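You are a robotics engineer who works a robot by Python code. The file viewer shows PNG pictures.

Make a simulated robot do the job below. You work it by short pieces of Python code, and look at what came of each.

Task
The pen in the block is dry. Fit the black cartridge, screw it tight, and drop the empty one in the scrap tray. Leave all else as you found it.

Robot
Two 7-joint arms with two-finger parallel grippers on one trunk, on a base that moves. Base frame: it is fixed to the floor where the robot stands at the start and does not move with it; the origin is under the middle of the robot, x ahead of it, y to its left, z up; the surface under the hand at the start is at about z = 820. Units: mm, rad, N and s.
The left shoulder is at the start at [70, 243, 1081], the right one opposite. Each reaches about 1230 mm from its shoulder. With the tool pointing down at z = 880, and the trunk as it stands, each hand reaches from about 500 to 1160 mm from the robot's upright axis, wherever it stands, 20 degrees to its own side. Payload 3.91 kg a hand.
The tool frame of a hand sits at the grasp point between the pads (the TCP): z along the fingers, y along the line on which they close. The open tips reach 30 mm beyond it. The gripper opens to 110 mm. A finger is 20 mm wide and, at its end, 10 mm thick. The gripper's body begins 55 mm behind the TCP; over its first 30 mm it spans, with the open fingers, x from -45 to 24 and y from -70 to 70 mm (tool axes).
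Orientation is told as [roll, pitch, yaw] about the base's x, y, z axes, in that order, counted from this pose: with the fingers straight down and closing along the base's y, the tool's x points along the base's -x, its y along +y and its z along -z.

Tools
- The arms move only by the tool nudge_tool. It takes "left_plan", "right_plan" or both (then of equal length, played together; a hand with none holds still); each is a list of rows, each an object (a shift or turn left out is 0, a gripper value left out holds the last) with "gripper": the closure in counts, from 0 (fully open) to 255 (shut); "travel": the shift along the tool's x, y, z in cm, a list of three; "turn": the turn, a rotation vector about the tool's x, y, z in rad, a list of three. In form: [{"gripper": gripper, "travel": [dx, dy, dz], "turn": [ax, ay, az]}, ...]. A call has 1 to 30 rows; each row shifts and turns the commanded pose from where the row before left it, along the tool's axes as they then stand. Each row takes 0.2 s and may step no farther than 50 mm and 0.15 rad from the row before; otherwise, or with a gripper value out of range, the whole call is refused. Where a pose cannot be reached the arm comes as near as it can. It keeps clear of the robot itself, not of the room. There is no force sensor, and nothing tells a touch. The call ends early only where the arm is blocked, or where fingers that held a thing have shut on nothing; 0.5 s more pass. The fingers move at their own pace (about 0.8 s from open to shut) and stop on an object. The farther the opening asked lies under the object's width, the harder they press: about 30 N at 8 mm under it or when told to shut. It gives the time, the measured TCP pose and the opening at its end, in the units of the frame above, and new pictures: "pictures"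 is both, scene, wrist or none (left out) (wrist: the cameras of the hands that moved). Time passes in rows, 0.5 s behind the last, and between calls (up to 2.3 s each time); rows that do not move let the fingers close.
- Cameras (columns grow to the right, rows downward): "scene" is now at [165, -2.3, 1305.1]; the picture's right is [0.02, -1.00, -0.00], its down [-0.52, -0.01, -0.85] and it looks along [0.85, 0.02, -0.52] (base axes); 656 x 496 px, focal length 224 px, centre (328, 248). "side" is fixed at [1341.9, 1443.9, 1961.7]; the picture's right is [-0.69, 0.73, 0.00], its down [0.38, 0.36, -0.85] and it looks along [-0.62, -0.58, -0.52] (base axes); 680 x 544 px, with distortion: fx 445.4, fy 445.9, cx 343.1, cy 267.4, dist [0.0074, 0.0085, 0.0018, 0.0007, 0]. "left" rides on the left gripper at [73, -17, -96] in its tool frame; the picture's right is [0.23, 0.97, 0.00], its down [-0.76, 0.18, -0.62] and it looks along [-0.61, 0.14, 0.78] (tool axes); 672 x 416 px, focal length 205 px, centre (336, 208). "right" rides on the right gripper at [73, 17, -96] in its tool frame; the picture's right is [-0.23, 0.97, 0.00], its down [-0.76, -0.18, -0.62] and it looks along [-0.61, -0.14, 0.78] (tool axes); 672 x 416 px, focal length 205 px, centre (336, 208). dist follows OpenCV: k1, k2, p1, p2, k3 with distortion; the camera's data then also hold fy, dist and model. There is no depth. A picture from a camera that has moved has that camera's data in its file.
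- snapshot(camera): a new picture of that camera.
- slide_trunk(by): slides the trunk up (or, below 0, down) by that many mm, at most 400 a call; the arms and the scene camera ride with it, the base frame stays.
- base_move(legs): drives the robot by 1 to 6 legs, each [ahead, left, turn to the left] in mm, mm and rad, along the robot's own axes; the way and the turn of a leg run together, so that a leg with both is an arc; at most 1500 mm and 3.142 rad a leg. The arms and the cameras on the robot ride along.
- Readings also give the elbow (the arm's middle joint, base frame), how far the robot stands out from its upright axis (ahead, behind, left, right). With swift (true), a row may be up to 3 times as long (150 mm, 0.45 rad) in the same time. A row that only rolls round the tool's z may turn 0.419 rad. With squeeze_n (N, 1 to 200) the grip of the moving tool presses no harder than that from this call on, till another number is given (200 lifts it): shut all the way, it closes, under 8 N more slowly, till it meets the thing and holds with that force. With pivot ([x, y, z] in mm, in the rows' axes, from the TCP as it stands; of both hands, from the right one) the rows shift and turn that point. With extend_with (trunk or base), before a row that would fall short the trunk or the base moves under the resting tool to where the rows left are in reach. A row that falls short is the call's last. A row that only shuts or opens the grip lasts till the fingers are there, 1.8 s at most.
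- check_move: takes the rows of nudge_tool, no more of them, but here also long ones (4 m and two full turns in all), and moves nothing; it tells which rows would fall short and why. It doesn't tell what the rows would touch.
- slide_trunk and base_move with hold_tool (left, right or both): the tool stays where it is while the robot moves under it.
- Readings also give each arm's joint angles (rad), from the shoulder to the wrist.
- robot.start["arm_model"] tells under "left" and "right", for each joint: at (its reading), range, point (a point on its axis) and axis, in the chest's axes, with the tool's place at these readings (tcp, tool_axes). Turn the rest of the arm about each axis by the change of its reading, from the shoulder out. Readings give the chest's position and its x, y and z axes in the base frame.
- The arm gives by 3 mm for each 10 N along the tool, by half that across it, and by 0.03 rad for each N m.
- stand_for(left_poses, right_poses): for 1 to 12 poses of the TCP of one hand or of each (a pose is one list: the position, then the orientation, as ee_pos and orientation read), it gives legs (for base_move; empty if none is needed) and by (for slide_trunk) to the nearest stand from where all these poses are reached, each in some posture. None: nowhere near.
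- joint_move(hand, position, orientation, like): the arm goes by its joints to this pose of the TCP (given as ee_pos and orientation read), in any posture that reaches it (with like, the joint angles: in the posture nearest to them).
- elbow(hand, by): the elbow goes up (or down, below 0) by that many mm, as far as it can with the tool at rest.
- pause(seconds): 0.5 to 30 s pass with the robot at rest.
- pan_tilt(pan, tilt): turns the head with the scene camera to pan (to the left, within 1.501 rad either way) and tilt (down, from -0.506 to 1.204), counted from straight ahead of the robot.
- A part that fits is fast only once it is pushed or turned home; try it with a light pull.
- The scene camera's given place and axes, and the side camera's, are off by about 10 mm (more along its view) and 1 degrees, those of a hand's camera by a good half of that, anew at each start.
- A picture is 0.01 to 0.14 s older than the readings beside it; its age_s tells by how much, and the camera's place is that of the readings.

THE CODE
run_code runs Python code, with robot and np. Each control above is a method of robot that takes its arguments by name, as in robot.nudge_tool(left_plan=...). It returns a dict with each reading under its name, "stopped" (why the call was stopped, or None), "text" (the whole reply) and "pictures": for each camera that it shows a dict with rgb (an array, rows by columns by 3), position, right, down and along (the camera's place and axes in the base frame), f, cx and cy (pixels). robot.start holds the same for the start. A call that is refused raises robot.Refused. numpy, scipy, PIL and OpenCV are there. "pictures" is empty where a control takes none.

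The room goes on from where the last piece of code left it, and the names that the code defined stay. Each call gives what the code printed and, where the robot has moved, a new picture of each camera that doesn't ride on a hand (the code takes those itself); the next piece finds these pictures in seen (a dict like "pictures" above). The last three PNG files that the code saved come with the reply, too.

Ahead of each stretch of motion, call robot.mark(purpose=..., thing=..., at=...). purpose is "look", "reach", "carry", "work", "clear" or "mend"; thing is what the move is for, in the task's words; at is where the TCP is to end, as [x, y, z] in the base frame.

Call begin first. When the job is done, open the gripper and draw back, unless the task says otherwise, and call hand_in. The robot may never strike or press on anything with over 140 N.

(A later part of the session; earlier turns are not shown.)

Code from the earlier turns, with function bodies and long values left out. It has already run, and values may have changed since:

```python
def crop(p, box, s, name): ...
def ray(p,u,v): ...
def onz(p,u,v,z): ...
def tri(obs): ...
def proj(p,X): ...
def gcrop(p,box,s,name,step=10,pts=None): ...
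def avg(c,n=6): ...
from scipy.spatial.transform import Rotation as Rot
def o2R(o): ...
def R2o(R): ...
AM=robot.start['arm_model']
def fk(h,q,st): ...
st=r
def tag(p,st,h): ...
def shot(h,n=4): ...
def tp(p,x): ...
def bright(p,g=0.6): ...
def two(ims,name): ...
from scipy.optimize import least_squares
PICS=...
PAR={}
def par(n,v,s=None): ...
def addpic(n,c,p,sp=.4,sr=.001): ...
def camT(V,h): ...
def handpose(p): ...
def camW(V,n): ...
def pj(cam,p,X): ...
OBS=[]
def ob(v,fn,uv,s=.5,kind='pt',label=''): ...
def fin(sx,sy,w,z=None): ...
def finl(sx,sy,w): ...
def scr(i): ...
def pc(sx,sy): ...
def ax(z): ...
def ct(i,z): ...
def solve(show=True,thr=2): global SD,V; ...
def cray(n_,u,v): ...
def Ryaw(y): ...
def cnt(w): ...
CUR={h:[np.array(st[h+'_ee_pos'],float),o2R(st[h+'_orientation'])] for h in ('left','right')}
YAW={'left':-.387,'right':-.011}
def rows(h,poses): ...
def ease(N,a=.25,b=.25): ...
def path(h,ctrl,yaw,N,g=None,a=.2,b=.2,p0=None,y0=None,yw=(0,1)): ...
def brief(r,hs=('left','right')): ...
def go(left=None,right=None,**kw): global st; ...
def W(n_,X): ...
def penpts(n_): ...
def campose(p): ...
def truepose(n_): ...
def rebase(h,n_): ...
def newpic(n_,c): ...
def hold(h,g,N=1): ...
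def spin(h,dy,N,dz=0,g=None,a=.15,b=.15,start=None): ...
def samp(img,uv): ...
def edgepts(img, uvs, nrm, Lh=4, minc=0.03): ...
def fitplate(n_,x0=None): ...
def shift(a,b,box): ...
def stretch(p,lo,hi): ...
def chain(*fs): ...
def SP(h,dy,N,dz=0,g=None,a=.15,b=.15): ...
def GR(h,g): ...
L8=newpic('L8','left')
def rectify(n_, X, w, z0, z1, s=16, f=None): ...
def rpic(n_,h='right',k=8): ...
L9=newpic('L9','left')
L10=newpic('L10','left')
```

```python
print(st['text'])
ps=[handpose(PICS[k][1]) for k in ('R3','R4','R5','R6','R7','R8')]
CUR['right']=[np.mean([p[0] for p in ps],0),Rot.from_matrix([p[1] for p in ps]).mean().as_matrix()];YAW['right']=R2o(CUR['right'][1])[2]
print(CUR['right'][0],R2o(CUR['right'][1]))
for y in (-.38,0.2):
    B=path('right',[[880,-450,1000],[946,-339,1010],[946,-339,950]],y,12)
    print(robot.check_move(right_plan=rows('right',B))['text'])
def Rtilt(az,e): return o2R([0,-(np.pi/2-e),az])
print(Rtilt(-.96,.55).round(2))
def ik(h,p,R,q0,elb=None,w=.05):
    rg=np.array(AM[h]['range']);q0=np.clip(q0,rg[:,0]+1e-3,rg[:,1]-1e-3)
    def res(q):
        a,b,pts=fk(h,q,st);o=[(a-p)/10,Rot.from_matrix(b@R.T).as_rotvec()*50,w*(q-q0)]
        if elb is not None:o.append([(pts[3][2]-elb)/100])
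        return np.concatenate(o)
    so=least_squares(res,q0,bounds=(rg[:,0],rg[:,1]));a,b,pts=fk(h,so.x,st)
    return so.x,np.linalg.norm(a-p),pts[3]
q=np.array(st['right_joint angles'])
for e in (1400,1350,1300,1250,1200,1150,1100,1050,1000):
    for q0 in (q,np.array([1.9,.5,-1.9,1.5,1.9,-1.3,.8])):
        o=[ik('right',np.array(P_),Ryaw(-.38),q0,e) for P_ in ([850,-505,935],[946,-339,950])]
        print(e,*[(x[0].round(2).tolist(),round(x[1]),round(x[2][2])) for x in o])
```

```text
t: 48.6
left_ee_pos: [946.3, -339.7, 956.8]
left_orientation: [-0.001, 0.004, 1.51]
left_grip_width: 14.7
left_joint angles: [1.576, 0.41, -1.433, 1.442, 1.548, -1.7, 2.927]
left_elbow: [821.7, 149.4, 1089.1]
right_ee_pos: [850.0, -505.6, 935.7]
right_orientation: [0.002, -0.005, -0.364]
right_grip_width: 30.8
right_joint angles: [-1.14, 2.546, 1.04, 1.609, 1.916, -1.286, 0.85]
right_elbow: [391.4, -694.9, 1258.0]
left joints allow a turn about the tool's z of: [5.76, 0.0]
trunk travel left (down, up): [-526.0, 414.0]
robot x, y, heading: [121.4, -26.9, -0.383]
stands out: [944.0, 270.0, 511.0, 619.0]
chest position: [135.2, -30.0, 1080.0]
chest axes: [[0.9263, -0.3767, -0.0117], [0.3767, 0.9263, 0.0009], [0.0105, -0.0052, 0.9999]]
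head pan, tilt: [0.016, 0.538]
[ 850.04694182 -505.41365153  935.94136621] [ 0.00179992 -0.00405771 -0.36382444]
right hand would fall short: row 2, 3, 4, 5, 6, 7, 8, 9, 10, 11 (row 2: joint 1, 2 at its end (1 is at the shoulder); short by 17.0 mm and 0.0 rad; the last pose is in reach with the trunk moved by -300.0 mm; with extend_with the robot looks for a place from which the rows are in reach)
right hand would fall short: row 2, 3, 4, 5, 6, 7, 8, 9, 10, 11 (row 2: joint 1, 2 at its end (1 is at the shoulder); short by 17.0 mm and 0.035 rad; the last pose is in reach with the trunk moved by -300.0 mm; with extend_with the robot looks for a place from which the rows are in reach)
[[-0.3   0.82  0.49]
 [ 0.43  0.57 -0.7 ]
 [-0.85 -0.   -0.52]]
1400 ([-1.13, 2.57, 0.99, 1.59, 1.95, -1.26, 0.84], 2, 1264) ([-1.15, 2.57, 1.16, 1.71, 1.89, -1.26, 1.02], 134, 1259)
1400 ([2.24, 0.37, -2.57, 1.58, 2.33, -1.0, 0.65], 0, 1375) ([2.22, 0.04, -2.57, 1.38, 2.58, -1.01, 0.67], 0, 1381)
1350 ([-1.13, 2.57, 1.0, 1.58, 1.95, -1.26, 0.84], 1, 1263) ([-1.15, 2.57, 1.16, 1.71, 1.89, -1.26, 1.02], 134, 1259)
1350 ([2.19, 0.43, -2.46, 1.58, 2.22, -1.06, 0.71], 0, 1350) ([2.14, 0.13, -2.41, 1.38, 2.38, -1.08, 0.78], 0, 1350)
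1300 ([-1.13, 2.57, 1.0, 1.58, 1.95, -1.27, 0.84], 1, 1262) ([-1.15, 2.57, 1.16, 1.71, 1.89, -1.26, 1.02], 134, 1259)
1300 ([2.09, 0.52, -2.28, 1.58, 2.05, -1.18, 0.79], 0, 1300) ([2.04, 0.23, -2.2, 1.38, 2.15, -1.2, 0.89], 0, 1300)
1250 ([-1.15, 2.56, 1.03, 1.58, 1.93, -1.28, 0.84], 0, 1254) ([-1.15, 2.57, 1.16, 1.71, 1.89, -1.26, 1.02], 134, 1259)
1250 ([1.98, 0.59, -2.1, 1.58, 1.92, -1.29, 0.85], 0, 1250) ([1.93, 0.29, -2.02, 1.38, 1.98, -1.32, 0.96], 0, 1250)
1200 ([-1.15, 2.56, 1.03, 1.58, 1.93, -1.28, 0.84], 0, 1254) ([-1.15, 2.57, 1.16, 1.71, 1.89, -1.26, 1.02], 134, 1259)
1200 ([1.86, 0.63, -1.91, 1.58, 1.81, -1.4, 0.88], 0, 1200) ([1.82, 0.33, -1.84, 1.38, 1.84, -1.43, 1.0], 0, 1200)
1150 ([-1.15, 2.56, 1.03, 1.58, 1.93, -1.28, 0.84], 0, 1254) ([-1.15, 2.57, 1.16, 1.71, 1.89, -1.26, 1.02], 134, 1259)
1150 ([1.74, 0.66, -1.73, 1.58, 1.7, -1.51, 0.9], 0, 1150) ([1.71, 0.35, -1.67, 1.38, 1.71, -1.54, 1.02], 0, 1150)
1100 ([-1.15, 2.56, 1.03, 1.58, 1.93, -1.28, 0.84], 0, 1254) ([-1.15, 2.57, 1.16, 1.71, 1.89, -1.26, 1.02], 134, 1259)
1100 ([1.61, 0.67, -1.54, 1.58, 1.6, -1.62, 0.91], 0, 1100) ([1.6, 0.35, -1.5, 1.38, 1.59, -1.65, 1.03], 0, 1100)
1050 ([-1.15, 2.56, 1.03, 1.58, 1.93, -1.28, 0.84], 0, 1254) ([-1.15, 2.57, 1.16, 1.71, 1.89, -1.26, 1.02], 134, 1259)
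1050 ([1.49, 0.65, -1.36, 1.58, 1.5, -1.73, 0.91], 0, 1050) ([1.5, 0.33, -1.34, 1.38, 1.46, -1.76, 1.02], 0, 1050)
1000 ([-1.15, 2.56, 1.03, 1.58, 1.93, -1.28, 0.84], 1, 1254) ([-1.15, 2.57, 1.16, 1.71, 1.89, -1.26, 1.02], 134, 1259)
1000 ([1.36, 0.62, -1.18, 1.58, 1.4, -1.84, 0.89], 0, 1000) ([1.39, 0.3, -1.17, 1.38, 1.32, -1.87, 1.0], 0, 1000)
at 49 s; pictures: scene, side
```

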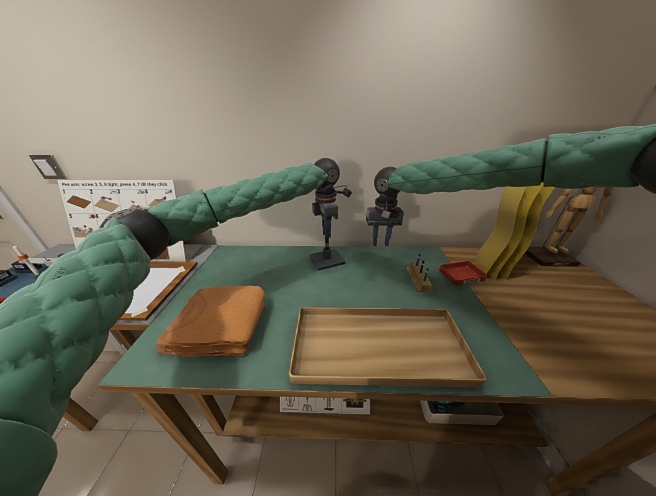

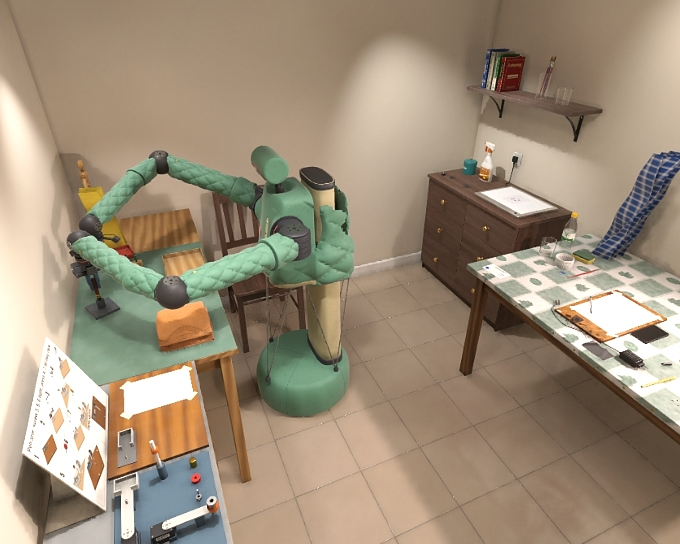

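```python
robot.mark(purpose="carry",thing="pen barrel",at=[946,-339,1040])
r=go(left=spin('left',-1.0,10,85,None,.4,.2))
L15=newpic('L15','left');R9=rpic('R9');S9=newpic('S9','scene')
gcrop(R9,(400,0,672,300),3.5,'a.png',20)
two([rectify('R9',V['pen'],20,850,965,8,lambda p:bright(p,.6)),rectify('S9',V['pen'],25,850,1000,6),gcrop(bright(L15),(310,90,375,245),6,None,10)],'b.png')
for uv in [(262,287),(265,300),(247,352),(196,290)]: print(onz(*cray('S1',*uv),850).round())
```

```text
t 51.1 stopped None trunk [-526.0, 414.0]
left [945.5, -339.3, 1041.5] [-0.002, -0.003, 0.513] w 14.7 q [1.66, 0.391, -1.395, 1.405, 1.606, -1.782, 1.922] elb [817.3, 142.5, 1131.7] cmd [ 946.  -339.  1040.2] 0.504
L15 cam-derived (array([ 945.76, -339.65, 1041.12]), array([-0.0038, -0.0025,  0.5095])) read [ 945.5 -339.3 1041.5]
R9 elev 32.4 right is [ 0.6 -0.8  0. ]
S9 elev 28.3 right is [-0.35 -0.94  0.  ]
[844. -86. 850.]
[783. -87. 850.]
[632. -27. 850.]
[905. 104. 850.]
at 51 s; pictures: scene, side, a.png, b.png
```

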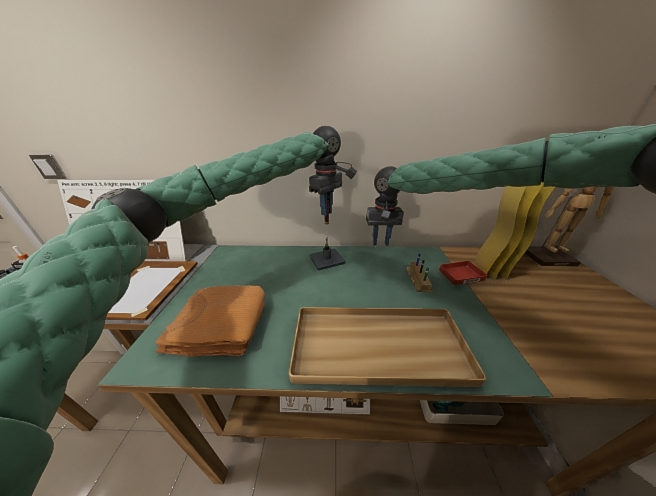

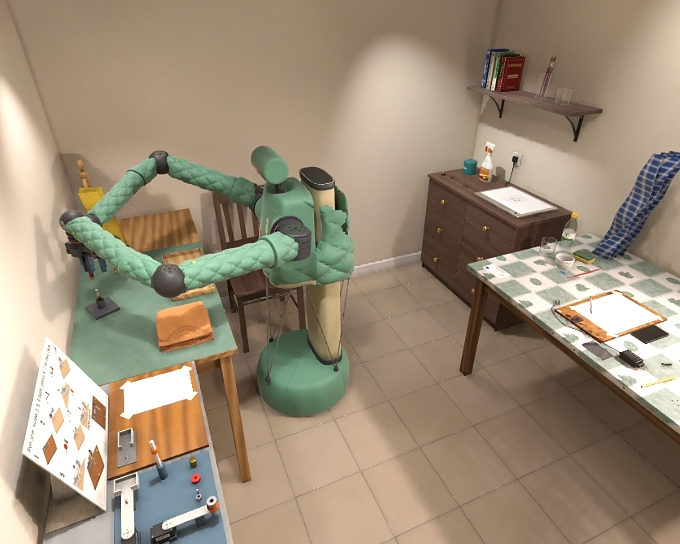

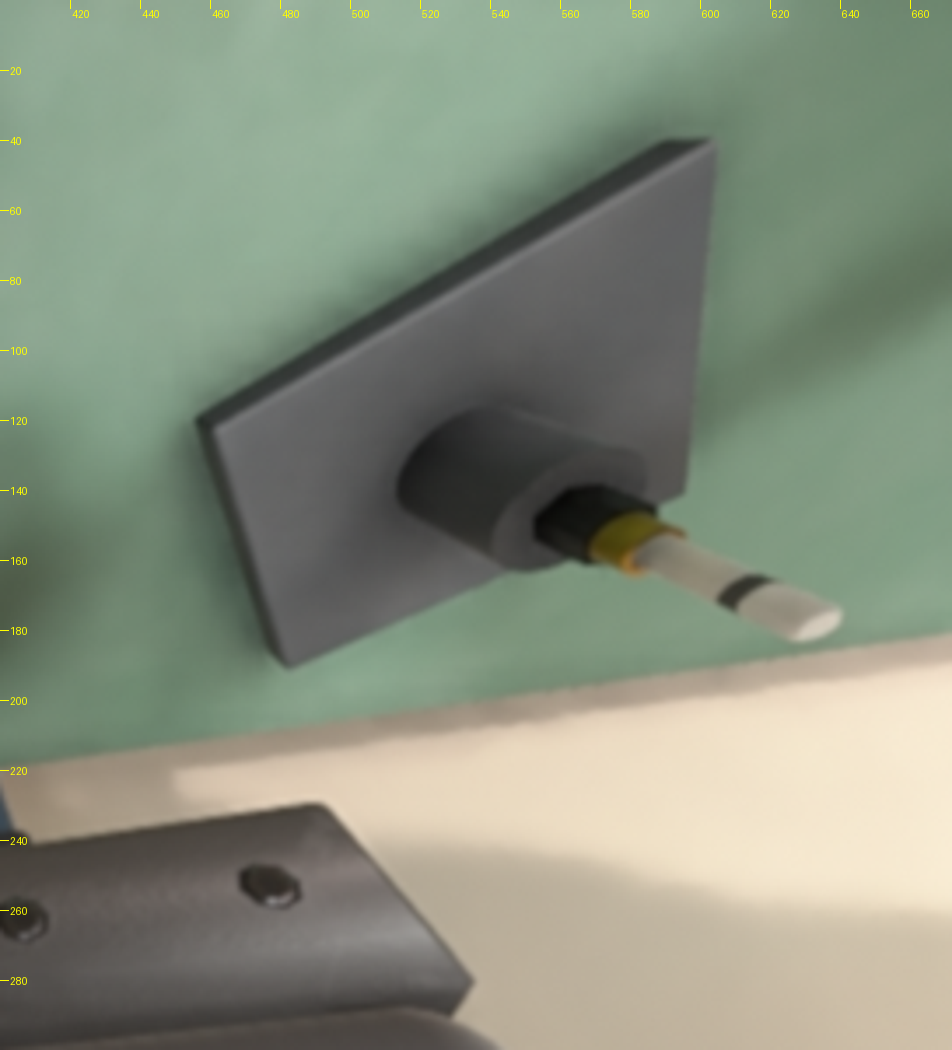

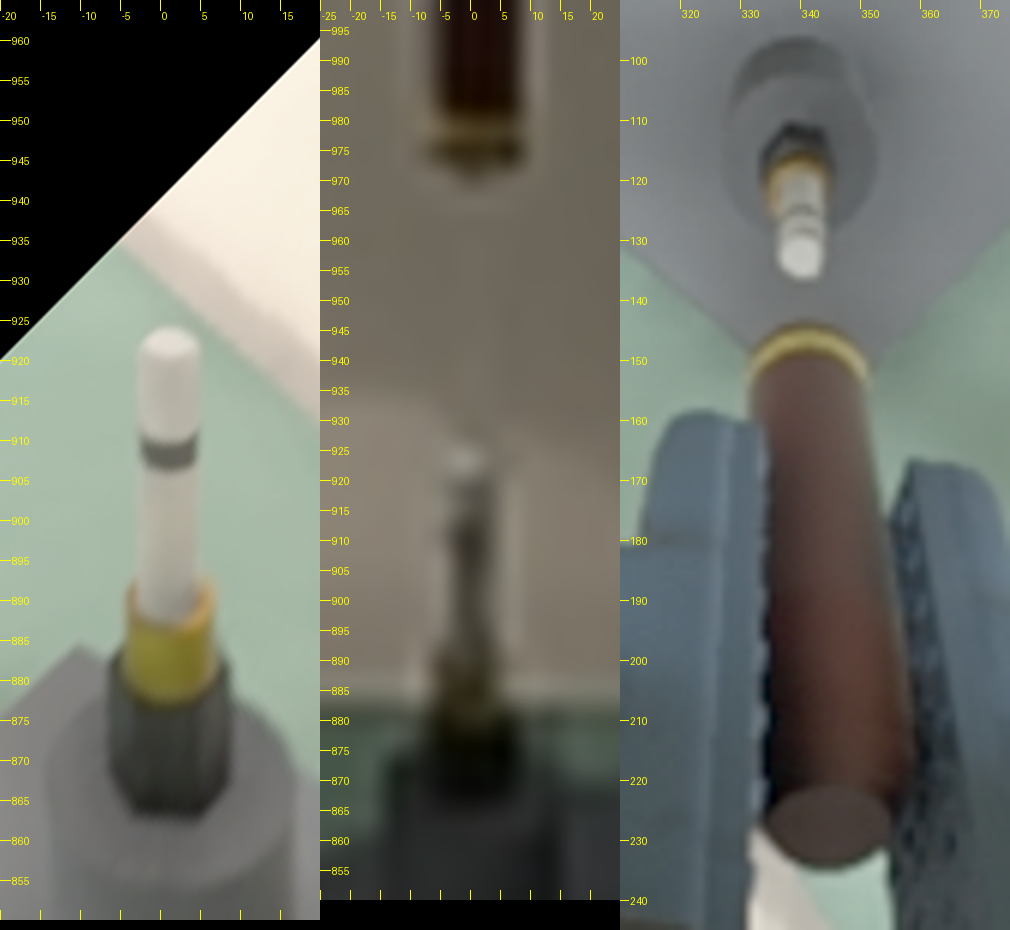

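```python
robot.mark(purpose="carry",thing="pen barrel",at=[1002,-64,1040])
r=robot.base_move(legs=[[0,0,0.32]],hold_tool='right');st=r;print(r['text'])
L16=newpic('L16','left');R10=newpic('R10','right');S10=newpic('S10','scene')
gcrop(R10,(0,0,672,416),2,'a.png',50,penpts('R10'))
gcrop(L16,(0,0,672,416),2,'b.png',50,penpts('L16'))
```

```text
t: 54.2
left_ee_pos: [1003.5, -70.7, 1041.6]
left_orientation: [-0.003, -0.004, 0.828]
left_grip_width: 14.7
left_joint angles: [1.656, 0.393, -1.396, 1.403, 1.604, -1.78, 1.918]
left_elbow: [732.3, 347.6, 1132.8]
right_ee_pos: [846.5, -510.5, 935.3]
right_orientation: [0.003, -0.002, -0.369]
right_grip_width: 30.8
right_joint angles: [-0.981, 2.1, 0.899, 1.808, 1.808, -1.354, 0.941]
right_elbow: [406.4, -739.6, 1229.4]
trunk travel left (down, up): [-527.0, 413.0]
robot x, y, heading: [122.4, -24.4, -0.075]
stands out: [940.0, 270.0, 503.0, 795.0]
chest position: [134.6, -27.8, 1080.9]
chest axes: [[0.9973, -0.0726, -0.0104], [0.0726, 0.9974, 0.0028], [0.0101, -0.0036, 0.9999]]
head pan, tilt: [0.016, 0.538]
L16 cam-derived (array([1003.62,  -70.97, 1041.29]), array([-0.0032, -0.0019,  0.826 ])) read [1003.5  -70.7 1041.6]
R10 cam-derived (array([ 848.05, -509.75,  935.2 ]), array([ 0.0021, -0.0019, -0.3668])) read [ 846.5 -510.5  935.3]
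at 54 s; pictures: scene, side, a.png, b.png
```

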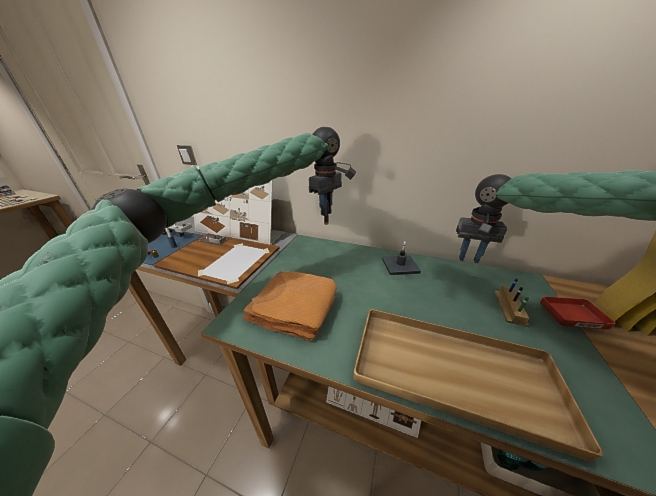

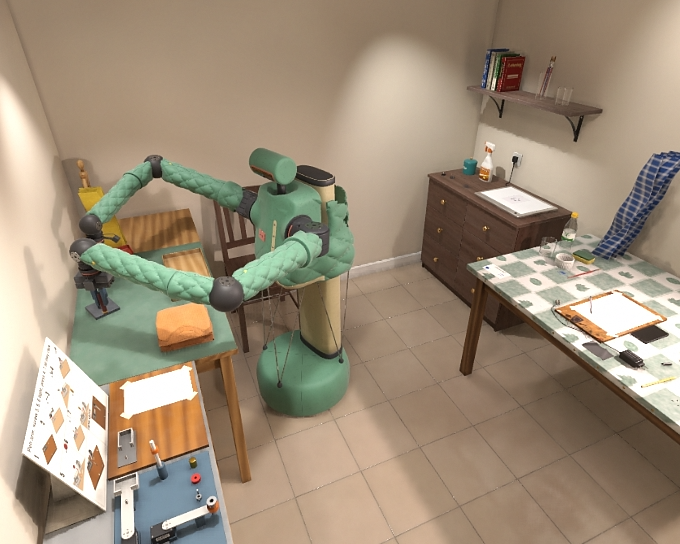

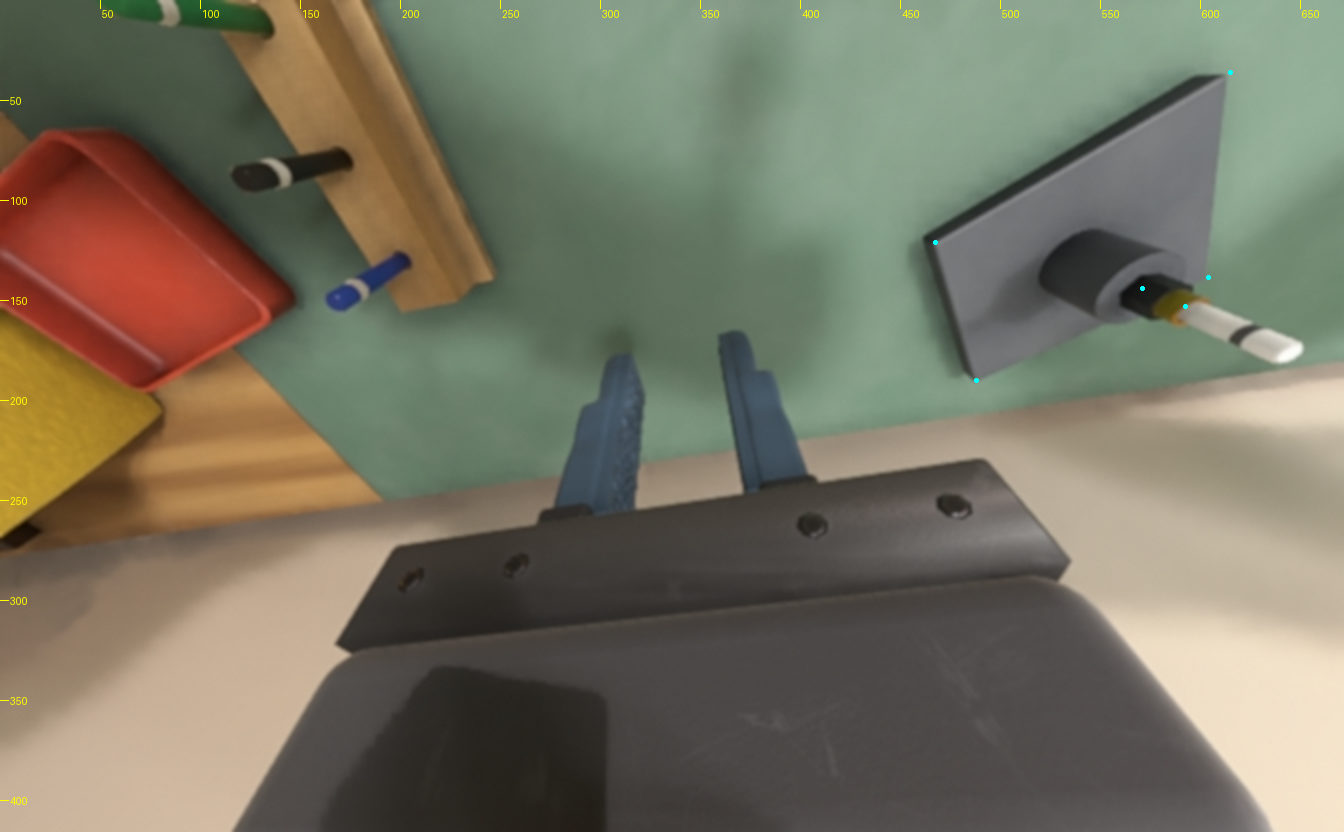

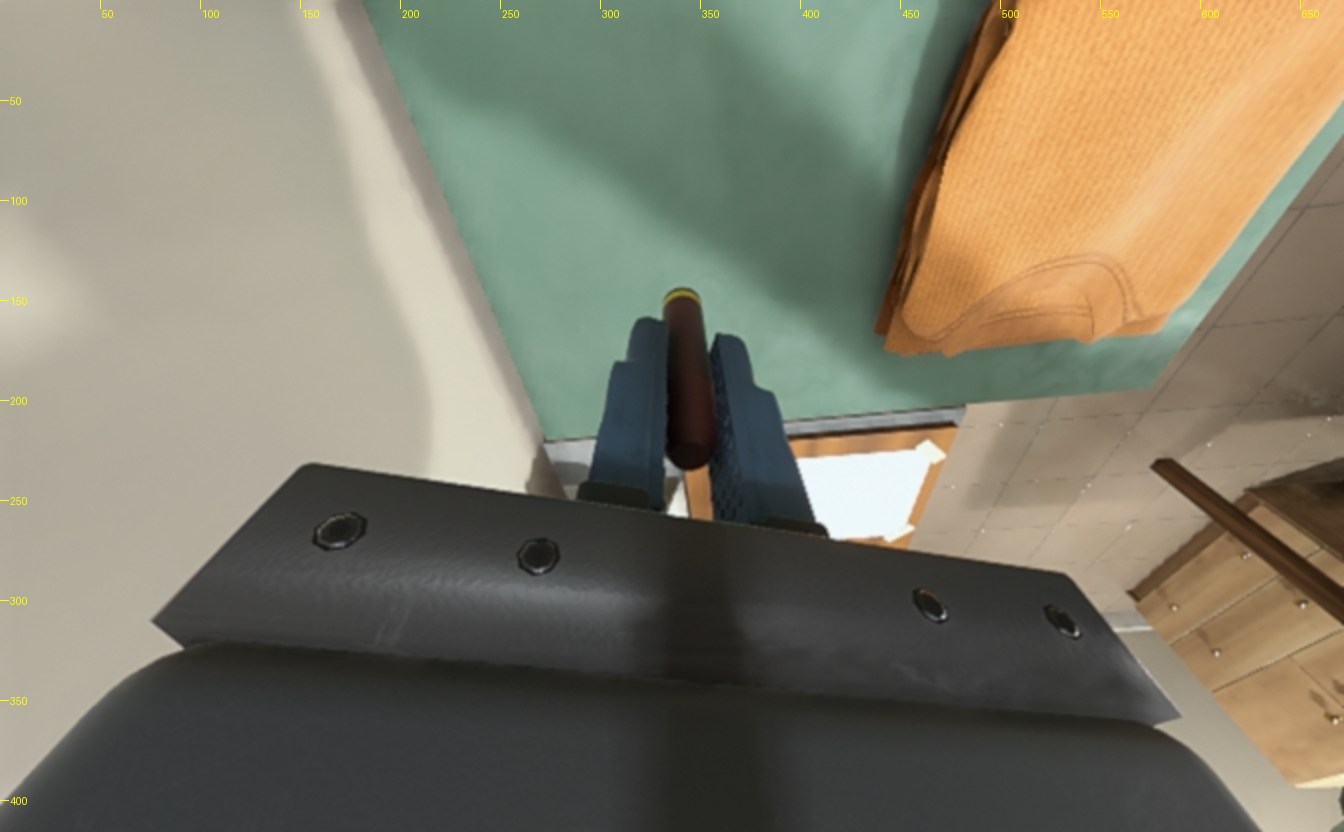

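```python
def rackpts(n_): return [W(n_,ct(i,z)(V)) for i in (0,1) for z in ('zct','zcb')]
gcrop(bright(R10),(450,25,665,200),6,'a.png',10,penpts('R10'))
two([gcrop(bright(R9),(95,60,215,165),6.5,None,10,rackpts('R9')),gcrop(bright(R10),(95,60,215,165),6.5,None,10,rackpts('R10'))],'b.png')
two([gcrop(bright(R10),(295,155,385,215),9,None,10,[pj(camT(V,'right'),R10,fin(a,b,30.8)(V)) for a in(-1,1) for b in (-1,1)]),gcrop(bright(S10),(535,290,620,335),9,None,10)],'c.png')
print(np.round(penpts('R9'),1),np.round(penpts('R10'),1))
```

```text
[[606.4  38.1]
 [461.7 121.9]
 [597.  139.7]
 [482.8 190.7]
 [750.4 227.7]
 [584.  154.3]
 [563.1 145.1]] [[615.   36.3]
 [468.  121.2]
 [604.1 138.7]
 [488.3 190.4]
 [768.2 226.7]
 [593.  153.3]
 [571.2 144.2]]
at 54 s; pictures: a.png, b.png, c.png
```

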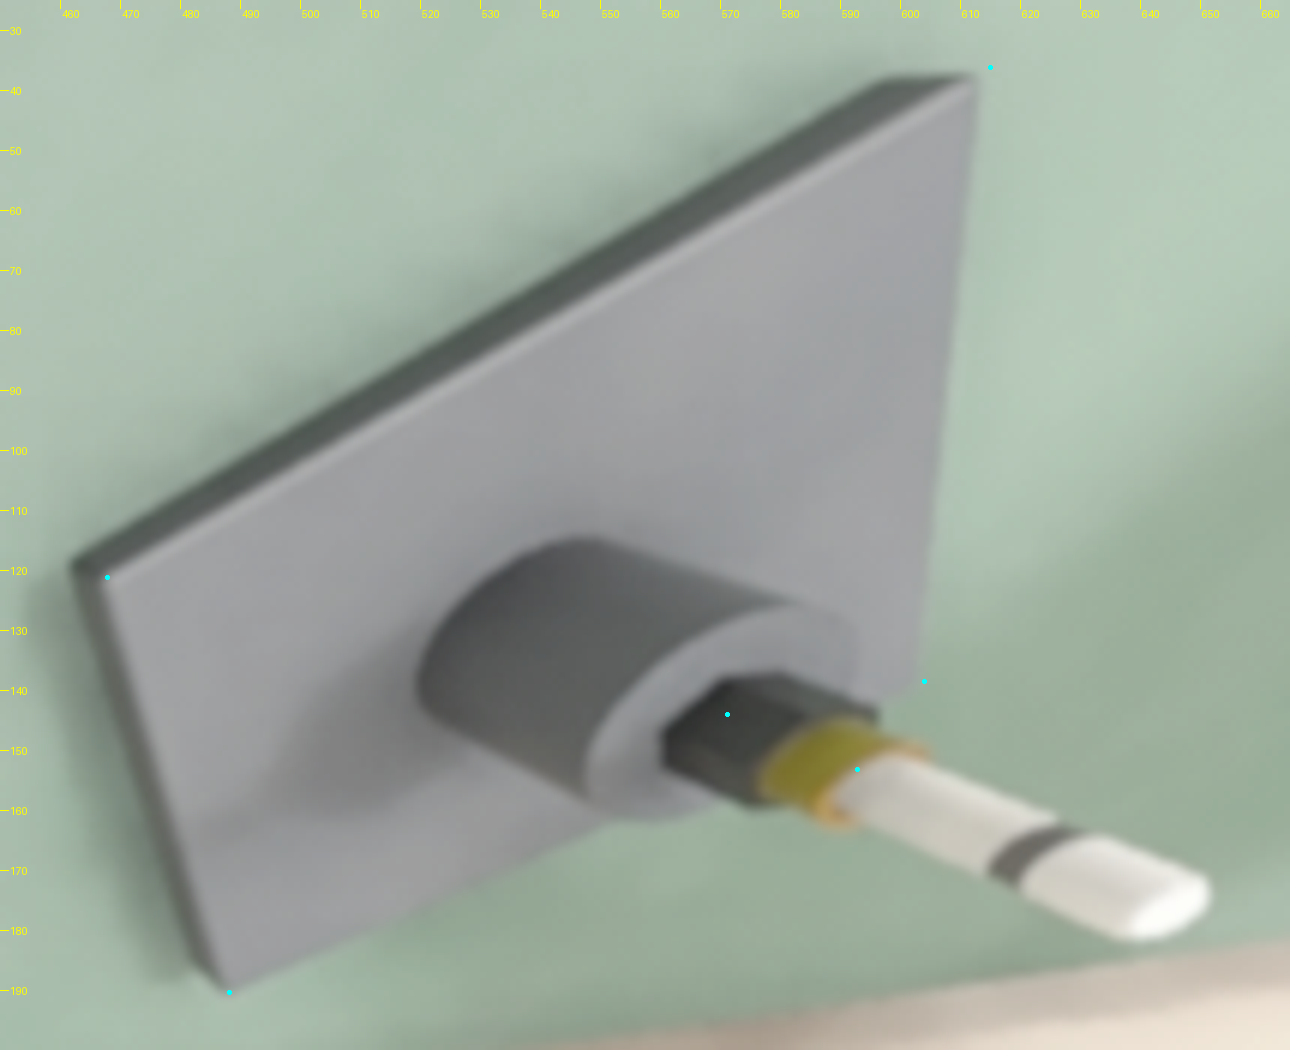

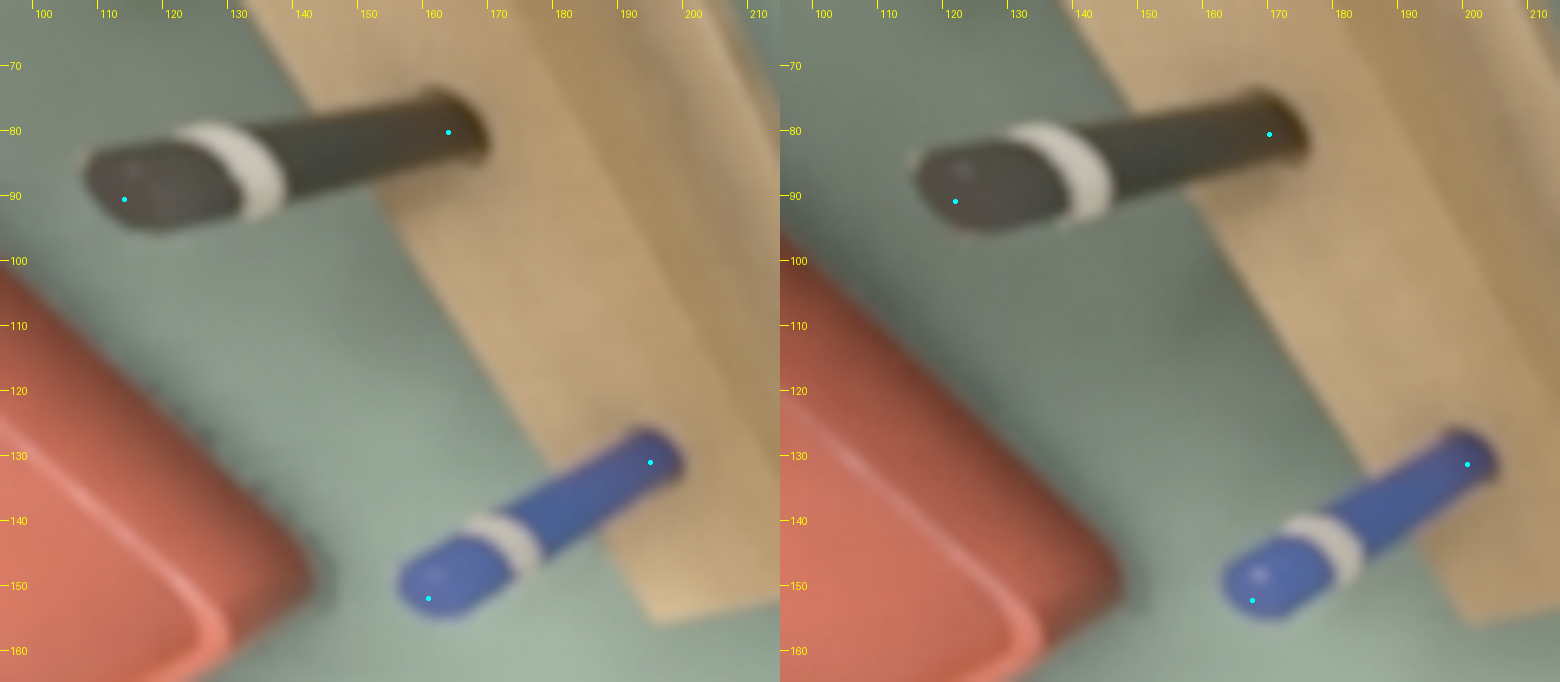

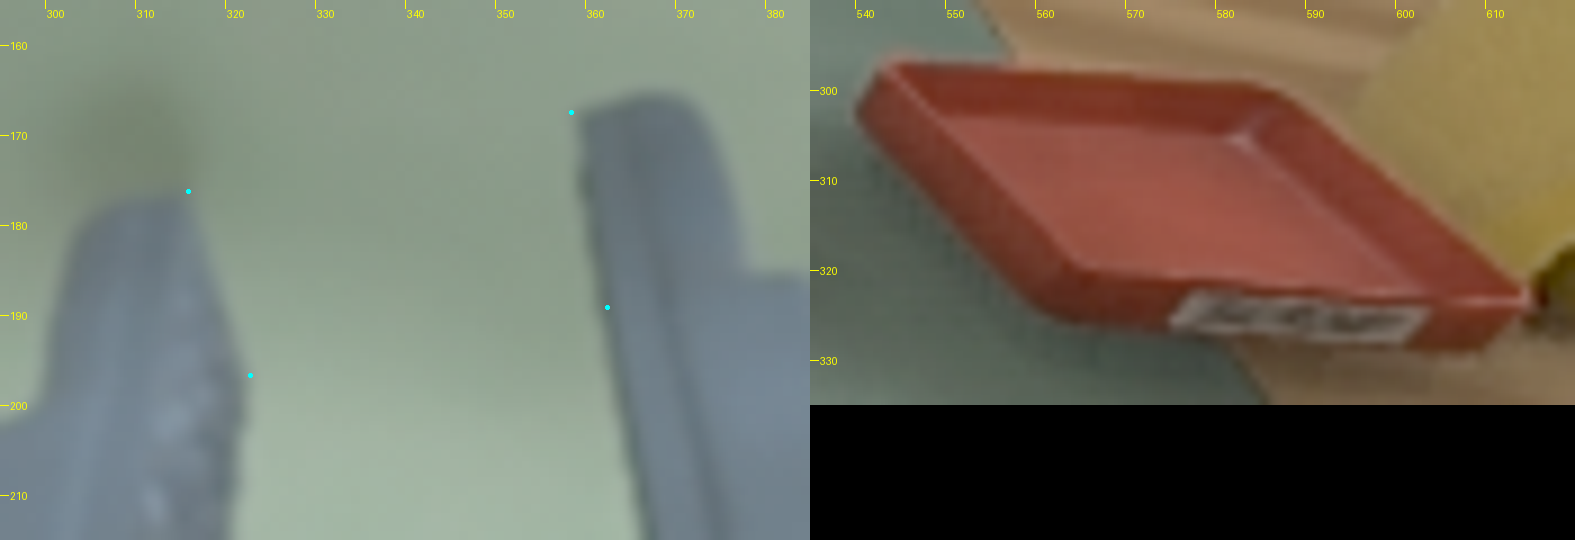

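```python
par('ztab',820);par('emp',[946,-339,922]);par('zstub',890)
def pcb(sx,sy): return lambda V:np.array([*pc(sx,sy)(V)[:2],V['ztab'][0]])
for k,uv in zip([(-1,1),(-1,-1),(1,1),(1,-1)],[(613.3,37.3),(466.7,121.3),(602.5,139.5),(488,190.5)]): ob('R10',pc(*k),uv,.6,label='plate')
for k,uv in zip([(-1,1),(-1,-1),(1,1),(1,-1)],[(604.8,39.3),(460.6,122),(595.5,140.7),(482.2,191)]): ob('R9',pc(*k),uv,.6,label='plate')
for k,uv in zip([(-1,1),(-1,-1),(1,-1)],[(597,38),(461,118.5),(481.5,185)]): ob('R10',pcb(*k),uv,.6,label='plateb')
ob('L0',pcb(-1,1),(126,115),.6);ob('L0',pcb(1,1),(148,169),.6);ob('L0',pcb(-1,-1),(45,98.7),.8)
ob('R10',ax('zsock'),(570.3,143.8),.6,label='sock');ob('R10',ax('zstub'),(595.5,156),.7,label='stub')
ob('R10',lambda V:V['emp'],(645,175.8),.5,label='emp');ob('R9',lambda V:V['emp'],(634,177.5),.7,label='emp');ob('L15',lambda V:V['emp'],(340.1,132.8),.4,label='emp')
for v,o in {'R9':[(115,89.3),(163.5,79.7),(162,150.5),(194.8,130.8)],'R10':[(122.8,89.3),(169.8,79.5),(168.5,150.5),(200,130.7)]}.items():
    for (i,z),uv in zip([(0,'zct'),(0,'zcb'),(1,'zct'),(1,'zcb')],o): ob(v,ct(i,z),uv,.8,label='cart')
ob('Tright',fin(1,1,30.8),(358.9,167.6),.4);ob('Tright',fin(1,-1,30.8),(315.8,176.4),.4);ob('Tright',fin(-1,-1,30.8),(322.5,196.7),.6)
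_solve=solve
def solve(**k):
    global V
    used={'pic_'+o[0] for o in OBS}
    keep={n_:PAR.pop(n_) for n_ in list(PAR) if n_.startswith('pic_') and n_ not in used}
    _solve(**k);PAR.update(keep)
    for n_ in keep: V[n_]=PAR[n_][0].copy()
solve()
rebase('right','R10');rebase('left','L16')
ex,ey,ez=V['emp']
B1=path('right',[[880,-450,985],[ex,ey,1000],[ex,ey,968]],-.6,10,cnt(22),.25,.35)
B2=path('right',[[ex,ey,933]],-.6,3,p0=B1[-1][0],y0=-.6)
B3=path('right',[[ex,ey,1000],[690,-730,1000],[690,-730,920]],-.4,10,p0=B2[-1][0],y0=-.6)
B4=path('right',[[700,-650,980],[723,-587,980],[723,-587,906]],-.4,6,p0=B3[-1][0],y0=-.4)
B5=path('right',[[723,-587,1000],[ex,ey,1000],[ex,ey,928]],-.6,10,p0=B4[-1][0],y0=-.4)
print(robot.check_move(right_plan=rows('right',B1[::2]+B2[-1:]+B3[1::2]+B4[1::2]+B5))['text'])
```

```text
cost 34.747815536065744 246
cam_left [-4.655 -0.188  8.741 -0.007 -0.001 -0.   ] [0.22  0.39  0.606 0.002 0.001 0.001]
cam_right [-2.159 -0.773 -8.867  0.006 -0.002 -0.003] [0.266 0.437 0.647 0.002 0.002 0.001]
cam_scene [ 3.213 -2.291 -1.968  0.003 -0.006  0.007] [5.532 5.897 3.331 0.007 0.007 0.004]
cam_side [-6.006  1.312 -3.517 -0.005 -0.002 -0.   ] [10.903  9.937  9.419  0.005  0.005  0.007]
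a [9.43] [0.085]
zt [29.984] [0.495]
g [0.533] [0.17]
scr [ 22.738 -63.16   25.128  45.788] [0.393 0.635 0.242 0.372]
pen [ 945.725 -338.96 ] [0.287 0.302]
plate [ 48.921  54.332   0.018 830.683] [0.158 0.154 0.002 0.834]
ztop [968.753] [0.734]
zring [886.196] [0.988]
zsock [867.57] [0.898]
rack [ 722.59  -587.05    -0.401   40.294] [0.615 1.01  0.008 0.368]
zct [894.093] [1.264]
zcb [848.433] [1.51]
ztab [818.476] [0.914]
emp [ 947.278 -337.602  920.464] [0.762 0.616 1.033]
zstub [889.757] [0.927]
rebased [ 847.39 -510.15  935.4 ] [ 0.0027 -0.0018 -0.3678]
rebased [1003.56  -70.78 1041.48] [-0.0031 -0.0029  0.827 ]
every row is in reach
at 54 s; pictures: scene, side
```

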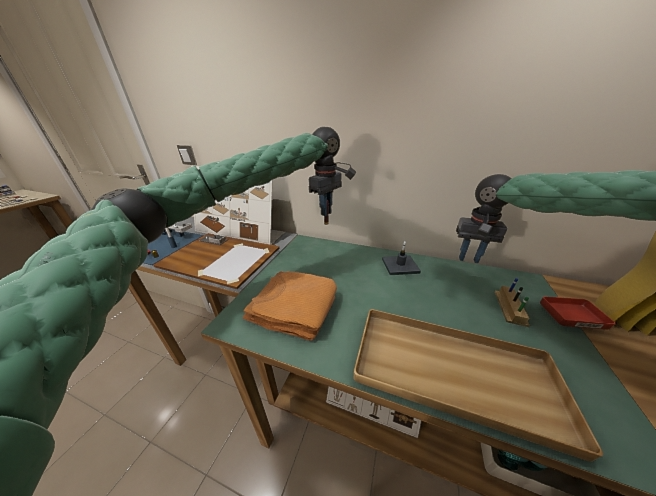

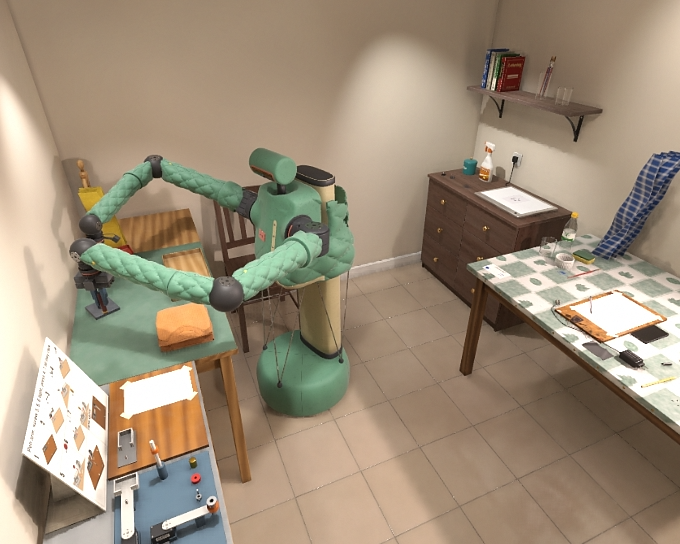

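```python
ex,ey=946.2,-338.7
robot.mark(purpose="reach",thing="empty cartridge",at=[ex,ey,933])
r=go(right=path('right',[[880,-450,980],[ex,ey,990],[ex,ey,966]],-.7,10,cnt(22),.25,.35))
R11=newpic('R11','right')
def secpts(n_): return [W(n_,f(V)) for f in [pc(-1,1),pc(-1,-1),pc(1,1),pc(1,-1),ax('zstub'),ax('zsock')]]+[W(n_,V['emp'])]
print(np.round(secpts('R11'),1))
two([gcrop(bright(R11),(260,40,420,210),5,None,10,secpts('R11')),gcrop(bright(R11),(315,120,365,190),12,None,5)],'a.png')
```

```text
t 56.7 stopped None trunk [-527.0, 413.0]
right [947.6, -340.0, 967.1] [-0.001, -0.003, -0.698] w 21.7 q [-0.99, 2.48, 0.871, 1.635, 2.009, -1.251, 1.37] elb [534.1, -607.0, 1305.0] cmd [ 946.2 -338.7  966. ] -0.7
R11 cam-derived (array([ 947.7 , -340.03,  966.8 ]), array([-0.0017, -0.001 , -0.698 ])) read [ 947.6 -340.   967.1]
[[330.1  54.1]
 [278.4 145.8]
 [402.7 119. ]
 [343.3 186.4]
 [338.2 154.2]
 [338.1 145.1]
 [341.  169.8]]
at 57 s; pictures: scene, side, a.png
```

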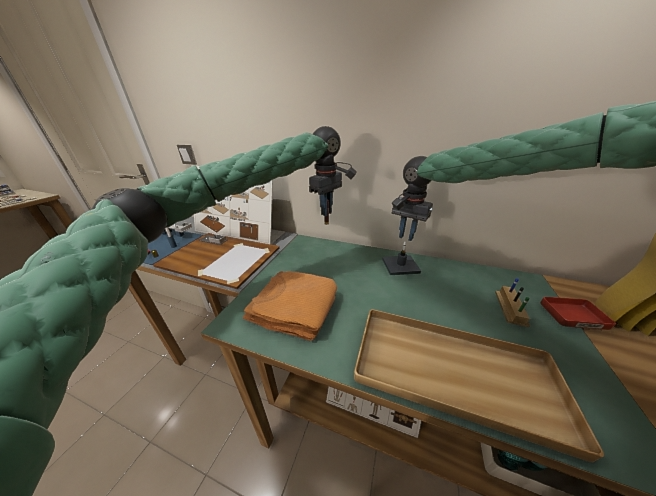

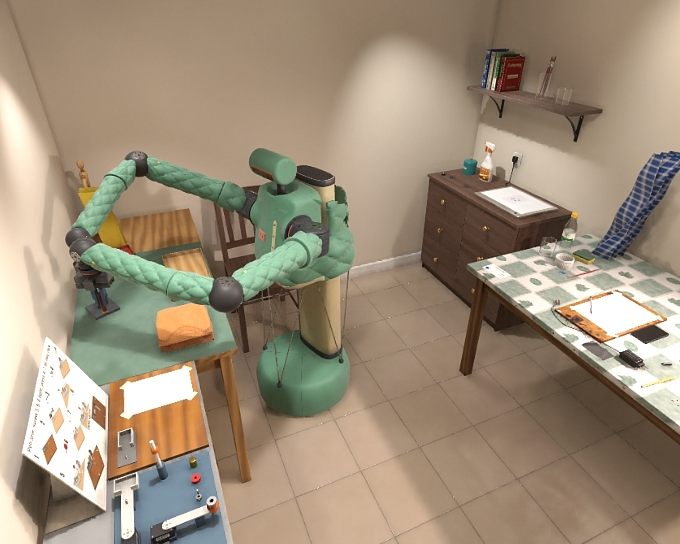

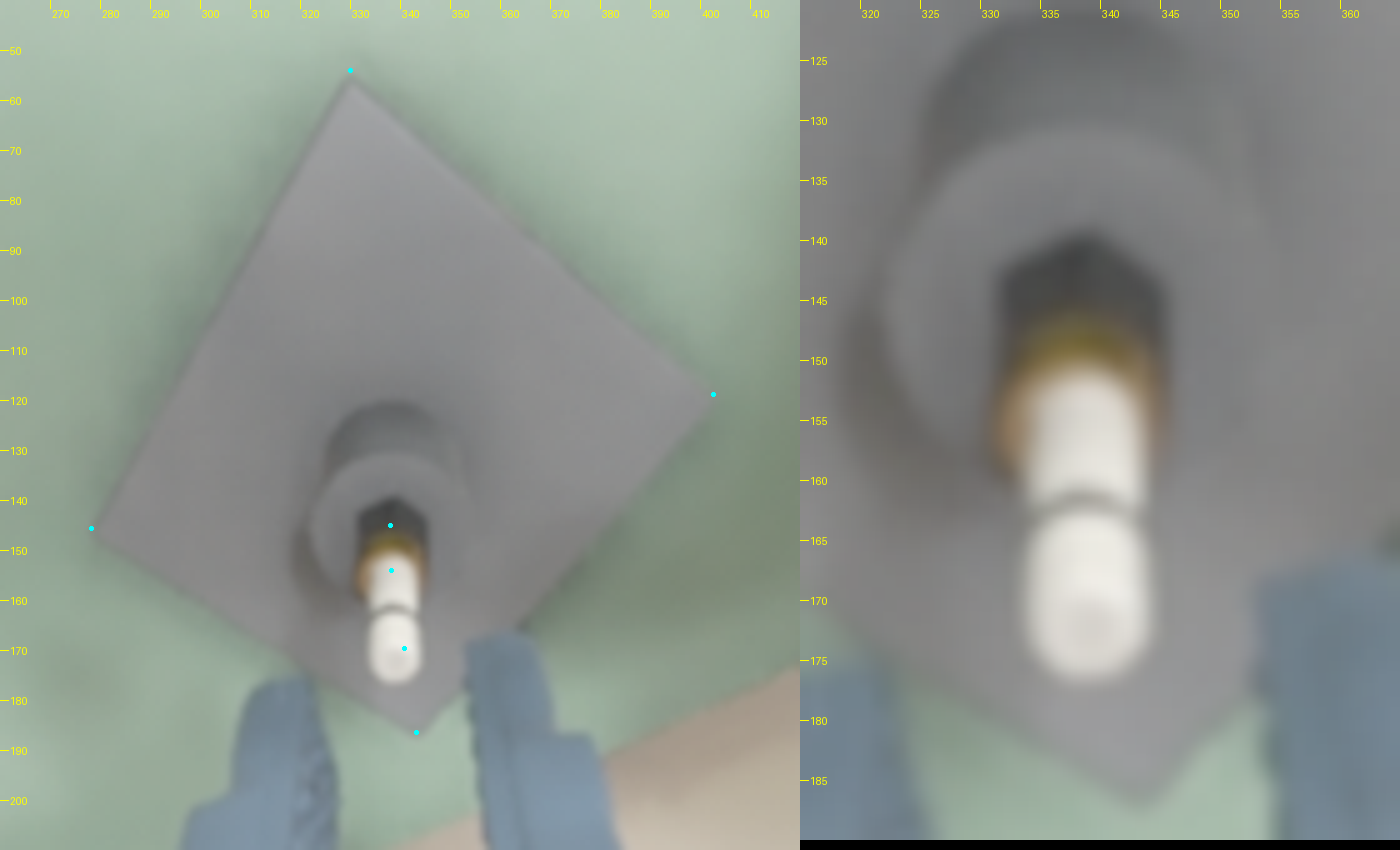

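```python
for k,uv in zip([(-1,1),(-1,-1),(1,1),(1,-1)],[(330,55.3),(278.4,146.3),(402,119.5),(343.4,187.4)]): ob('R11',pc(*k),uv,.6,label='plate')
ob('R11',lambda V:V['emp'],(339,172.3),.4,label='emp');ob('R11',ax('zstub'),(338.3,155),.6,label='stub');ob('R11',ax('zsock'),(338.4,145.8),.6,label='sock')
solve(show=False)
for k in ('pen','emp','zstub','zsock','ztab','pic_R11','pic_L15'):print(k,V[k].round(3),SD[k].round(3))
rebase('right','R11')
ex,ey=(V['emp'][:2]+V['pen'])/2
assert np.hypot(ex-946,ey+339)<1.5
robot.mark(purpose="reach",thing="empty cartridge",at=[ex,ey,933])
r=go(right=path('right',[[ex,ey,955],[ex,ey,933]],-.7,4,None,.25,.4))
R12=newpic('R12','right')
two([gcrop(bright(R12),(260,40,420,210),5,None,10,secpts('R12')),gcrop(bright(R12),(315,135,365,205),12,None,5,[pj(camT(V,'right'),R12,[0,0,z]) for z in (11,43)])],'a.png')
print(np.round(secpts('R12'),1))
```

```text
pen [ 945.823 -338.87 ] [0.263 0.276]
emp [ 946.338 -338.687  921.974] [0.386 0.34  0.782]
zstub [890.1] [0.882]
zsock [867.909] [0.865]
ztab [818.909] [0.885]
pic_R11 [-0.24   0.518 -0.23   0.    -0.    -0.   ] [0.325 0.369 0.46  0.001 0.001 0.001]
pic_L15 [-0.447 -0.152 -0.135 -0.     0.     0.   ] [0.428 0.399 0.497 0.001 0.001 0.001]
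rebased [ 947.46 -339.51  966.75] [-0.0012 -0.0019 -0.6981]
t 57.9 stopped None trunk [-527.0, 413.0]
right [944.8, -338.8, 933.4] [-0.001, -0.003, -0.698] w 21.7 q [-1.018, 2.482, 0.852, 1.651, 1.986, -1.206, 1.386] elb [542.3, -605.2, 1291.4] cmd [ 946.1 -338.8  933. ] -0.7
R12 cam-derived (array([ 944.54, -338.93,  932.88]), array([-0.0019, -0.0006, -0.6983])) read [ 944.8 -338.8  933.4]
[[331.2  60. ]
 [273.5 160.5]
 [412.5 131.7]
 [345.4 203. ]
 [340.7 175. ]
 [340.3 162.7]
 [342.1 198.3]]
at 58 s; pictures: scene, side, a.png
```

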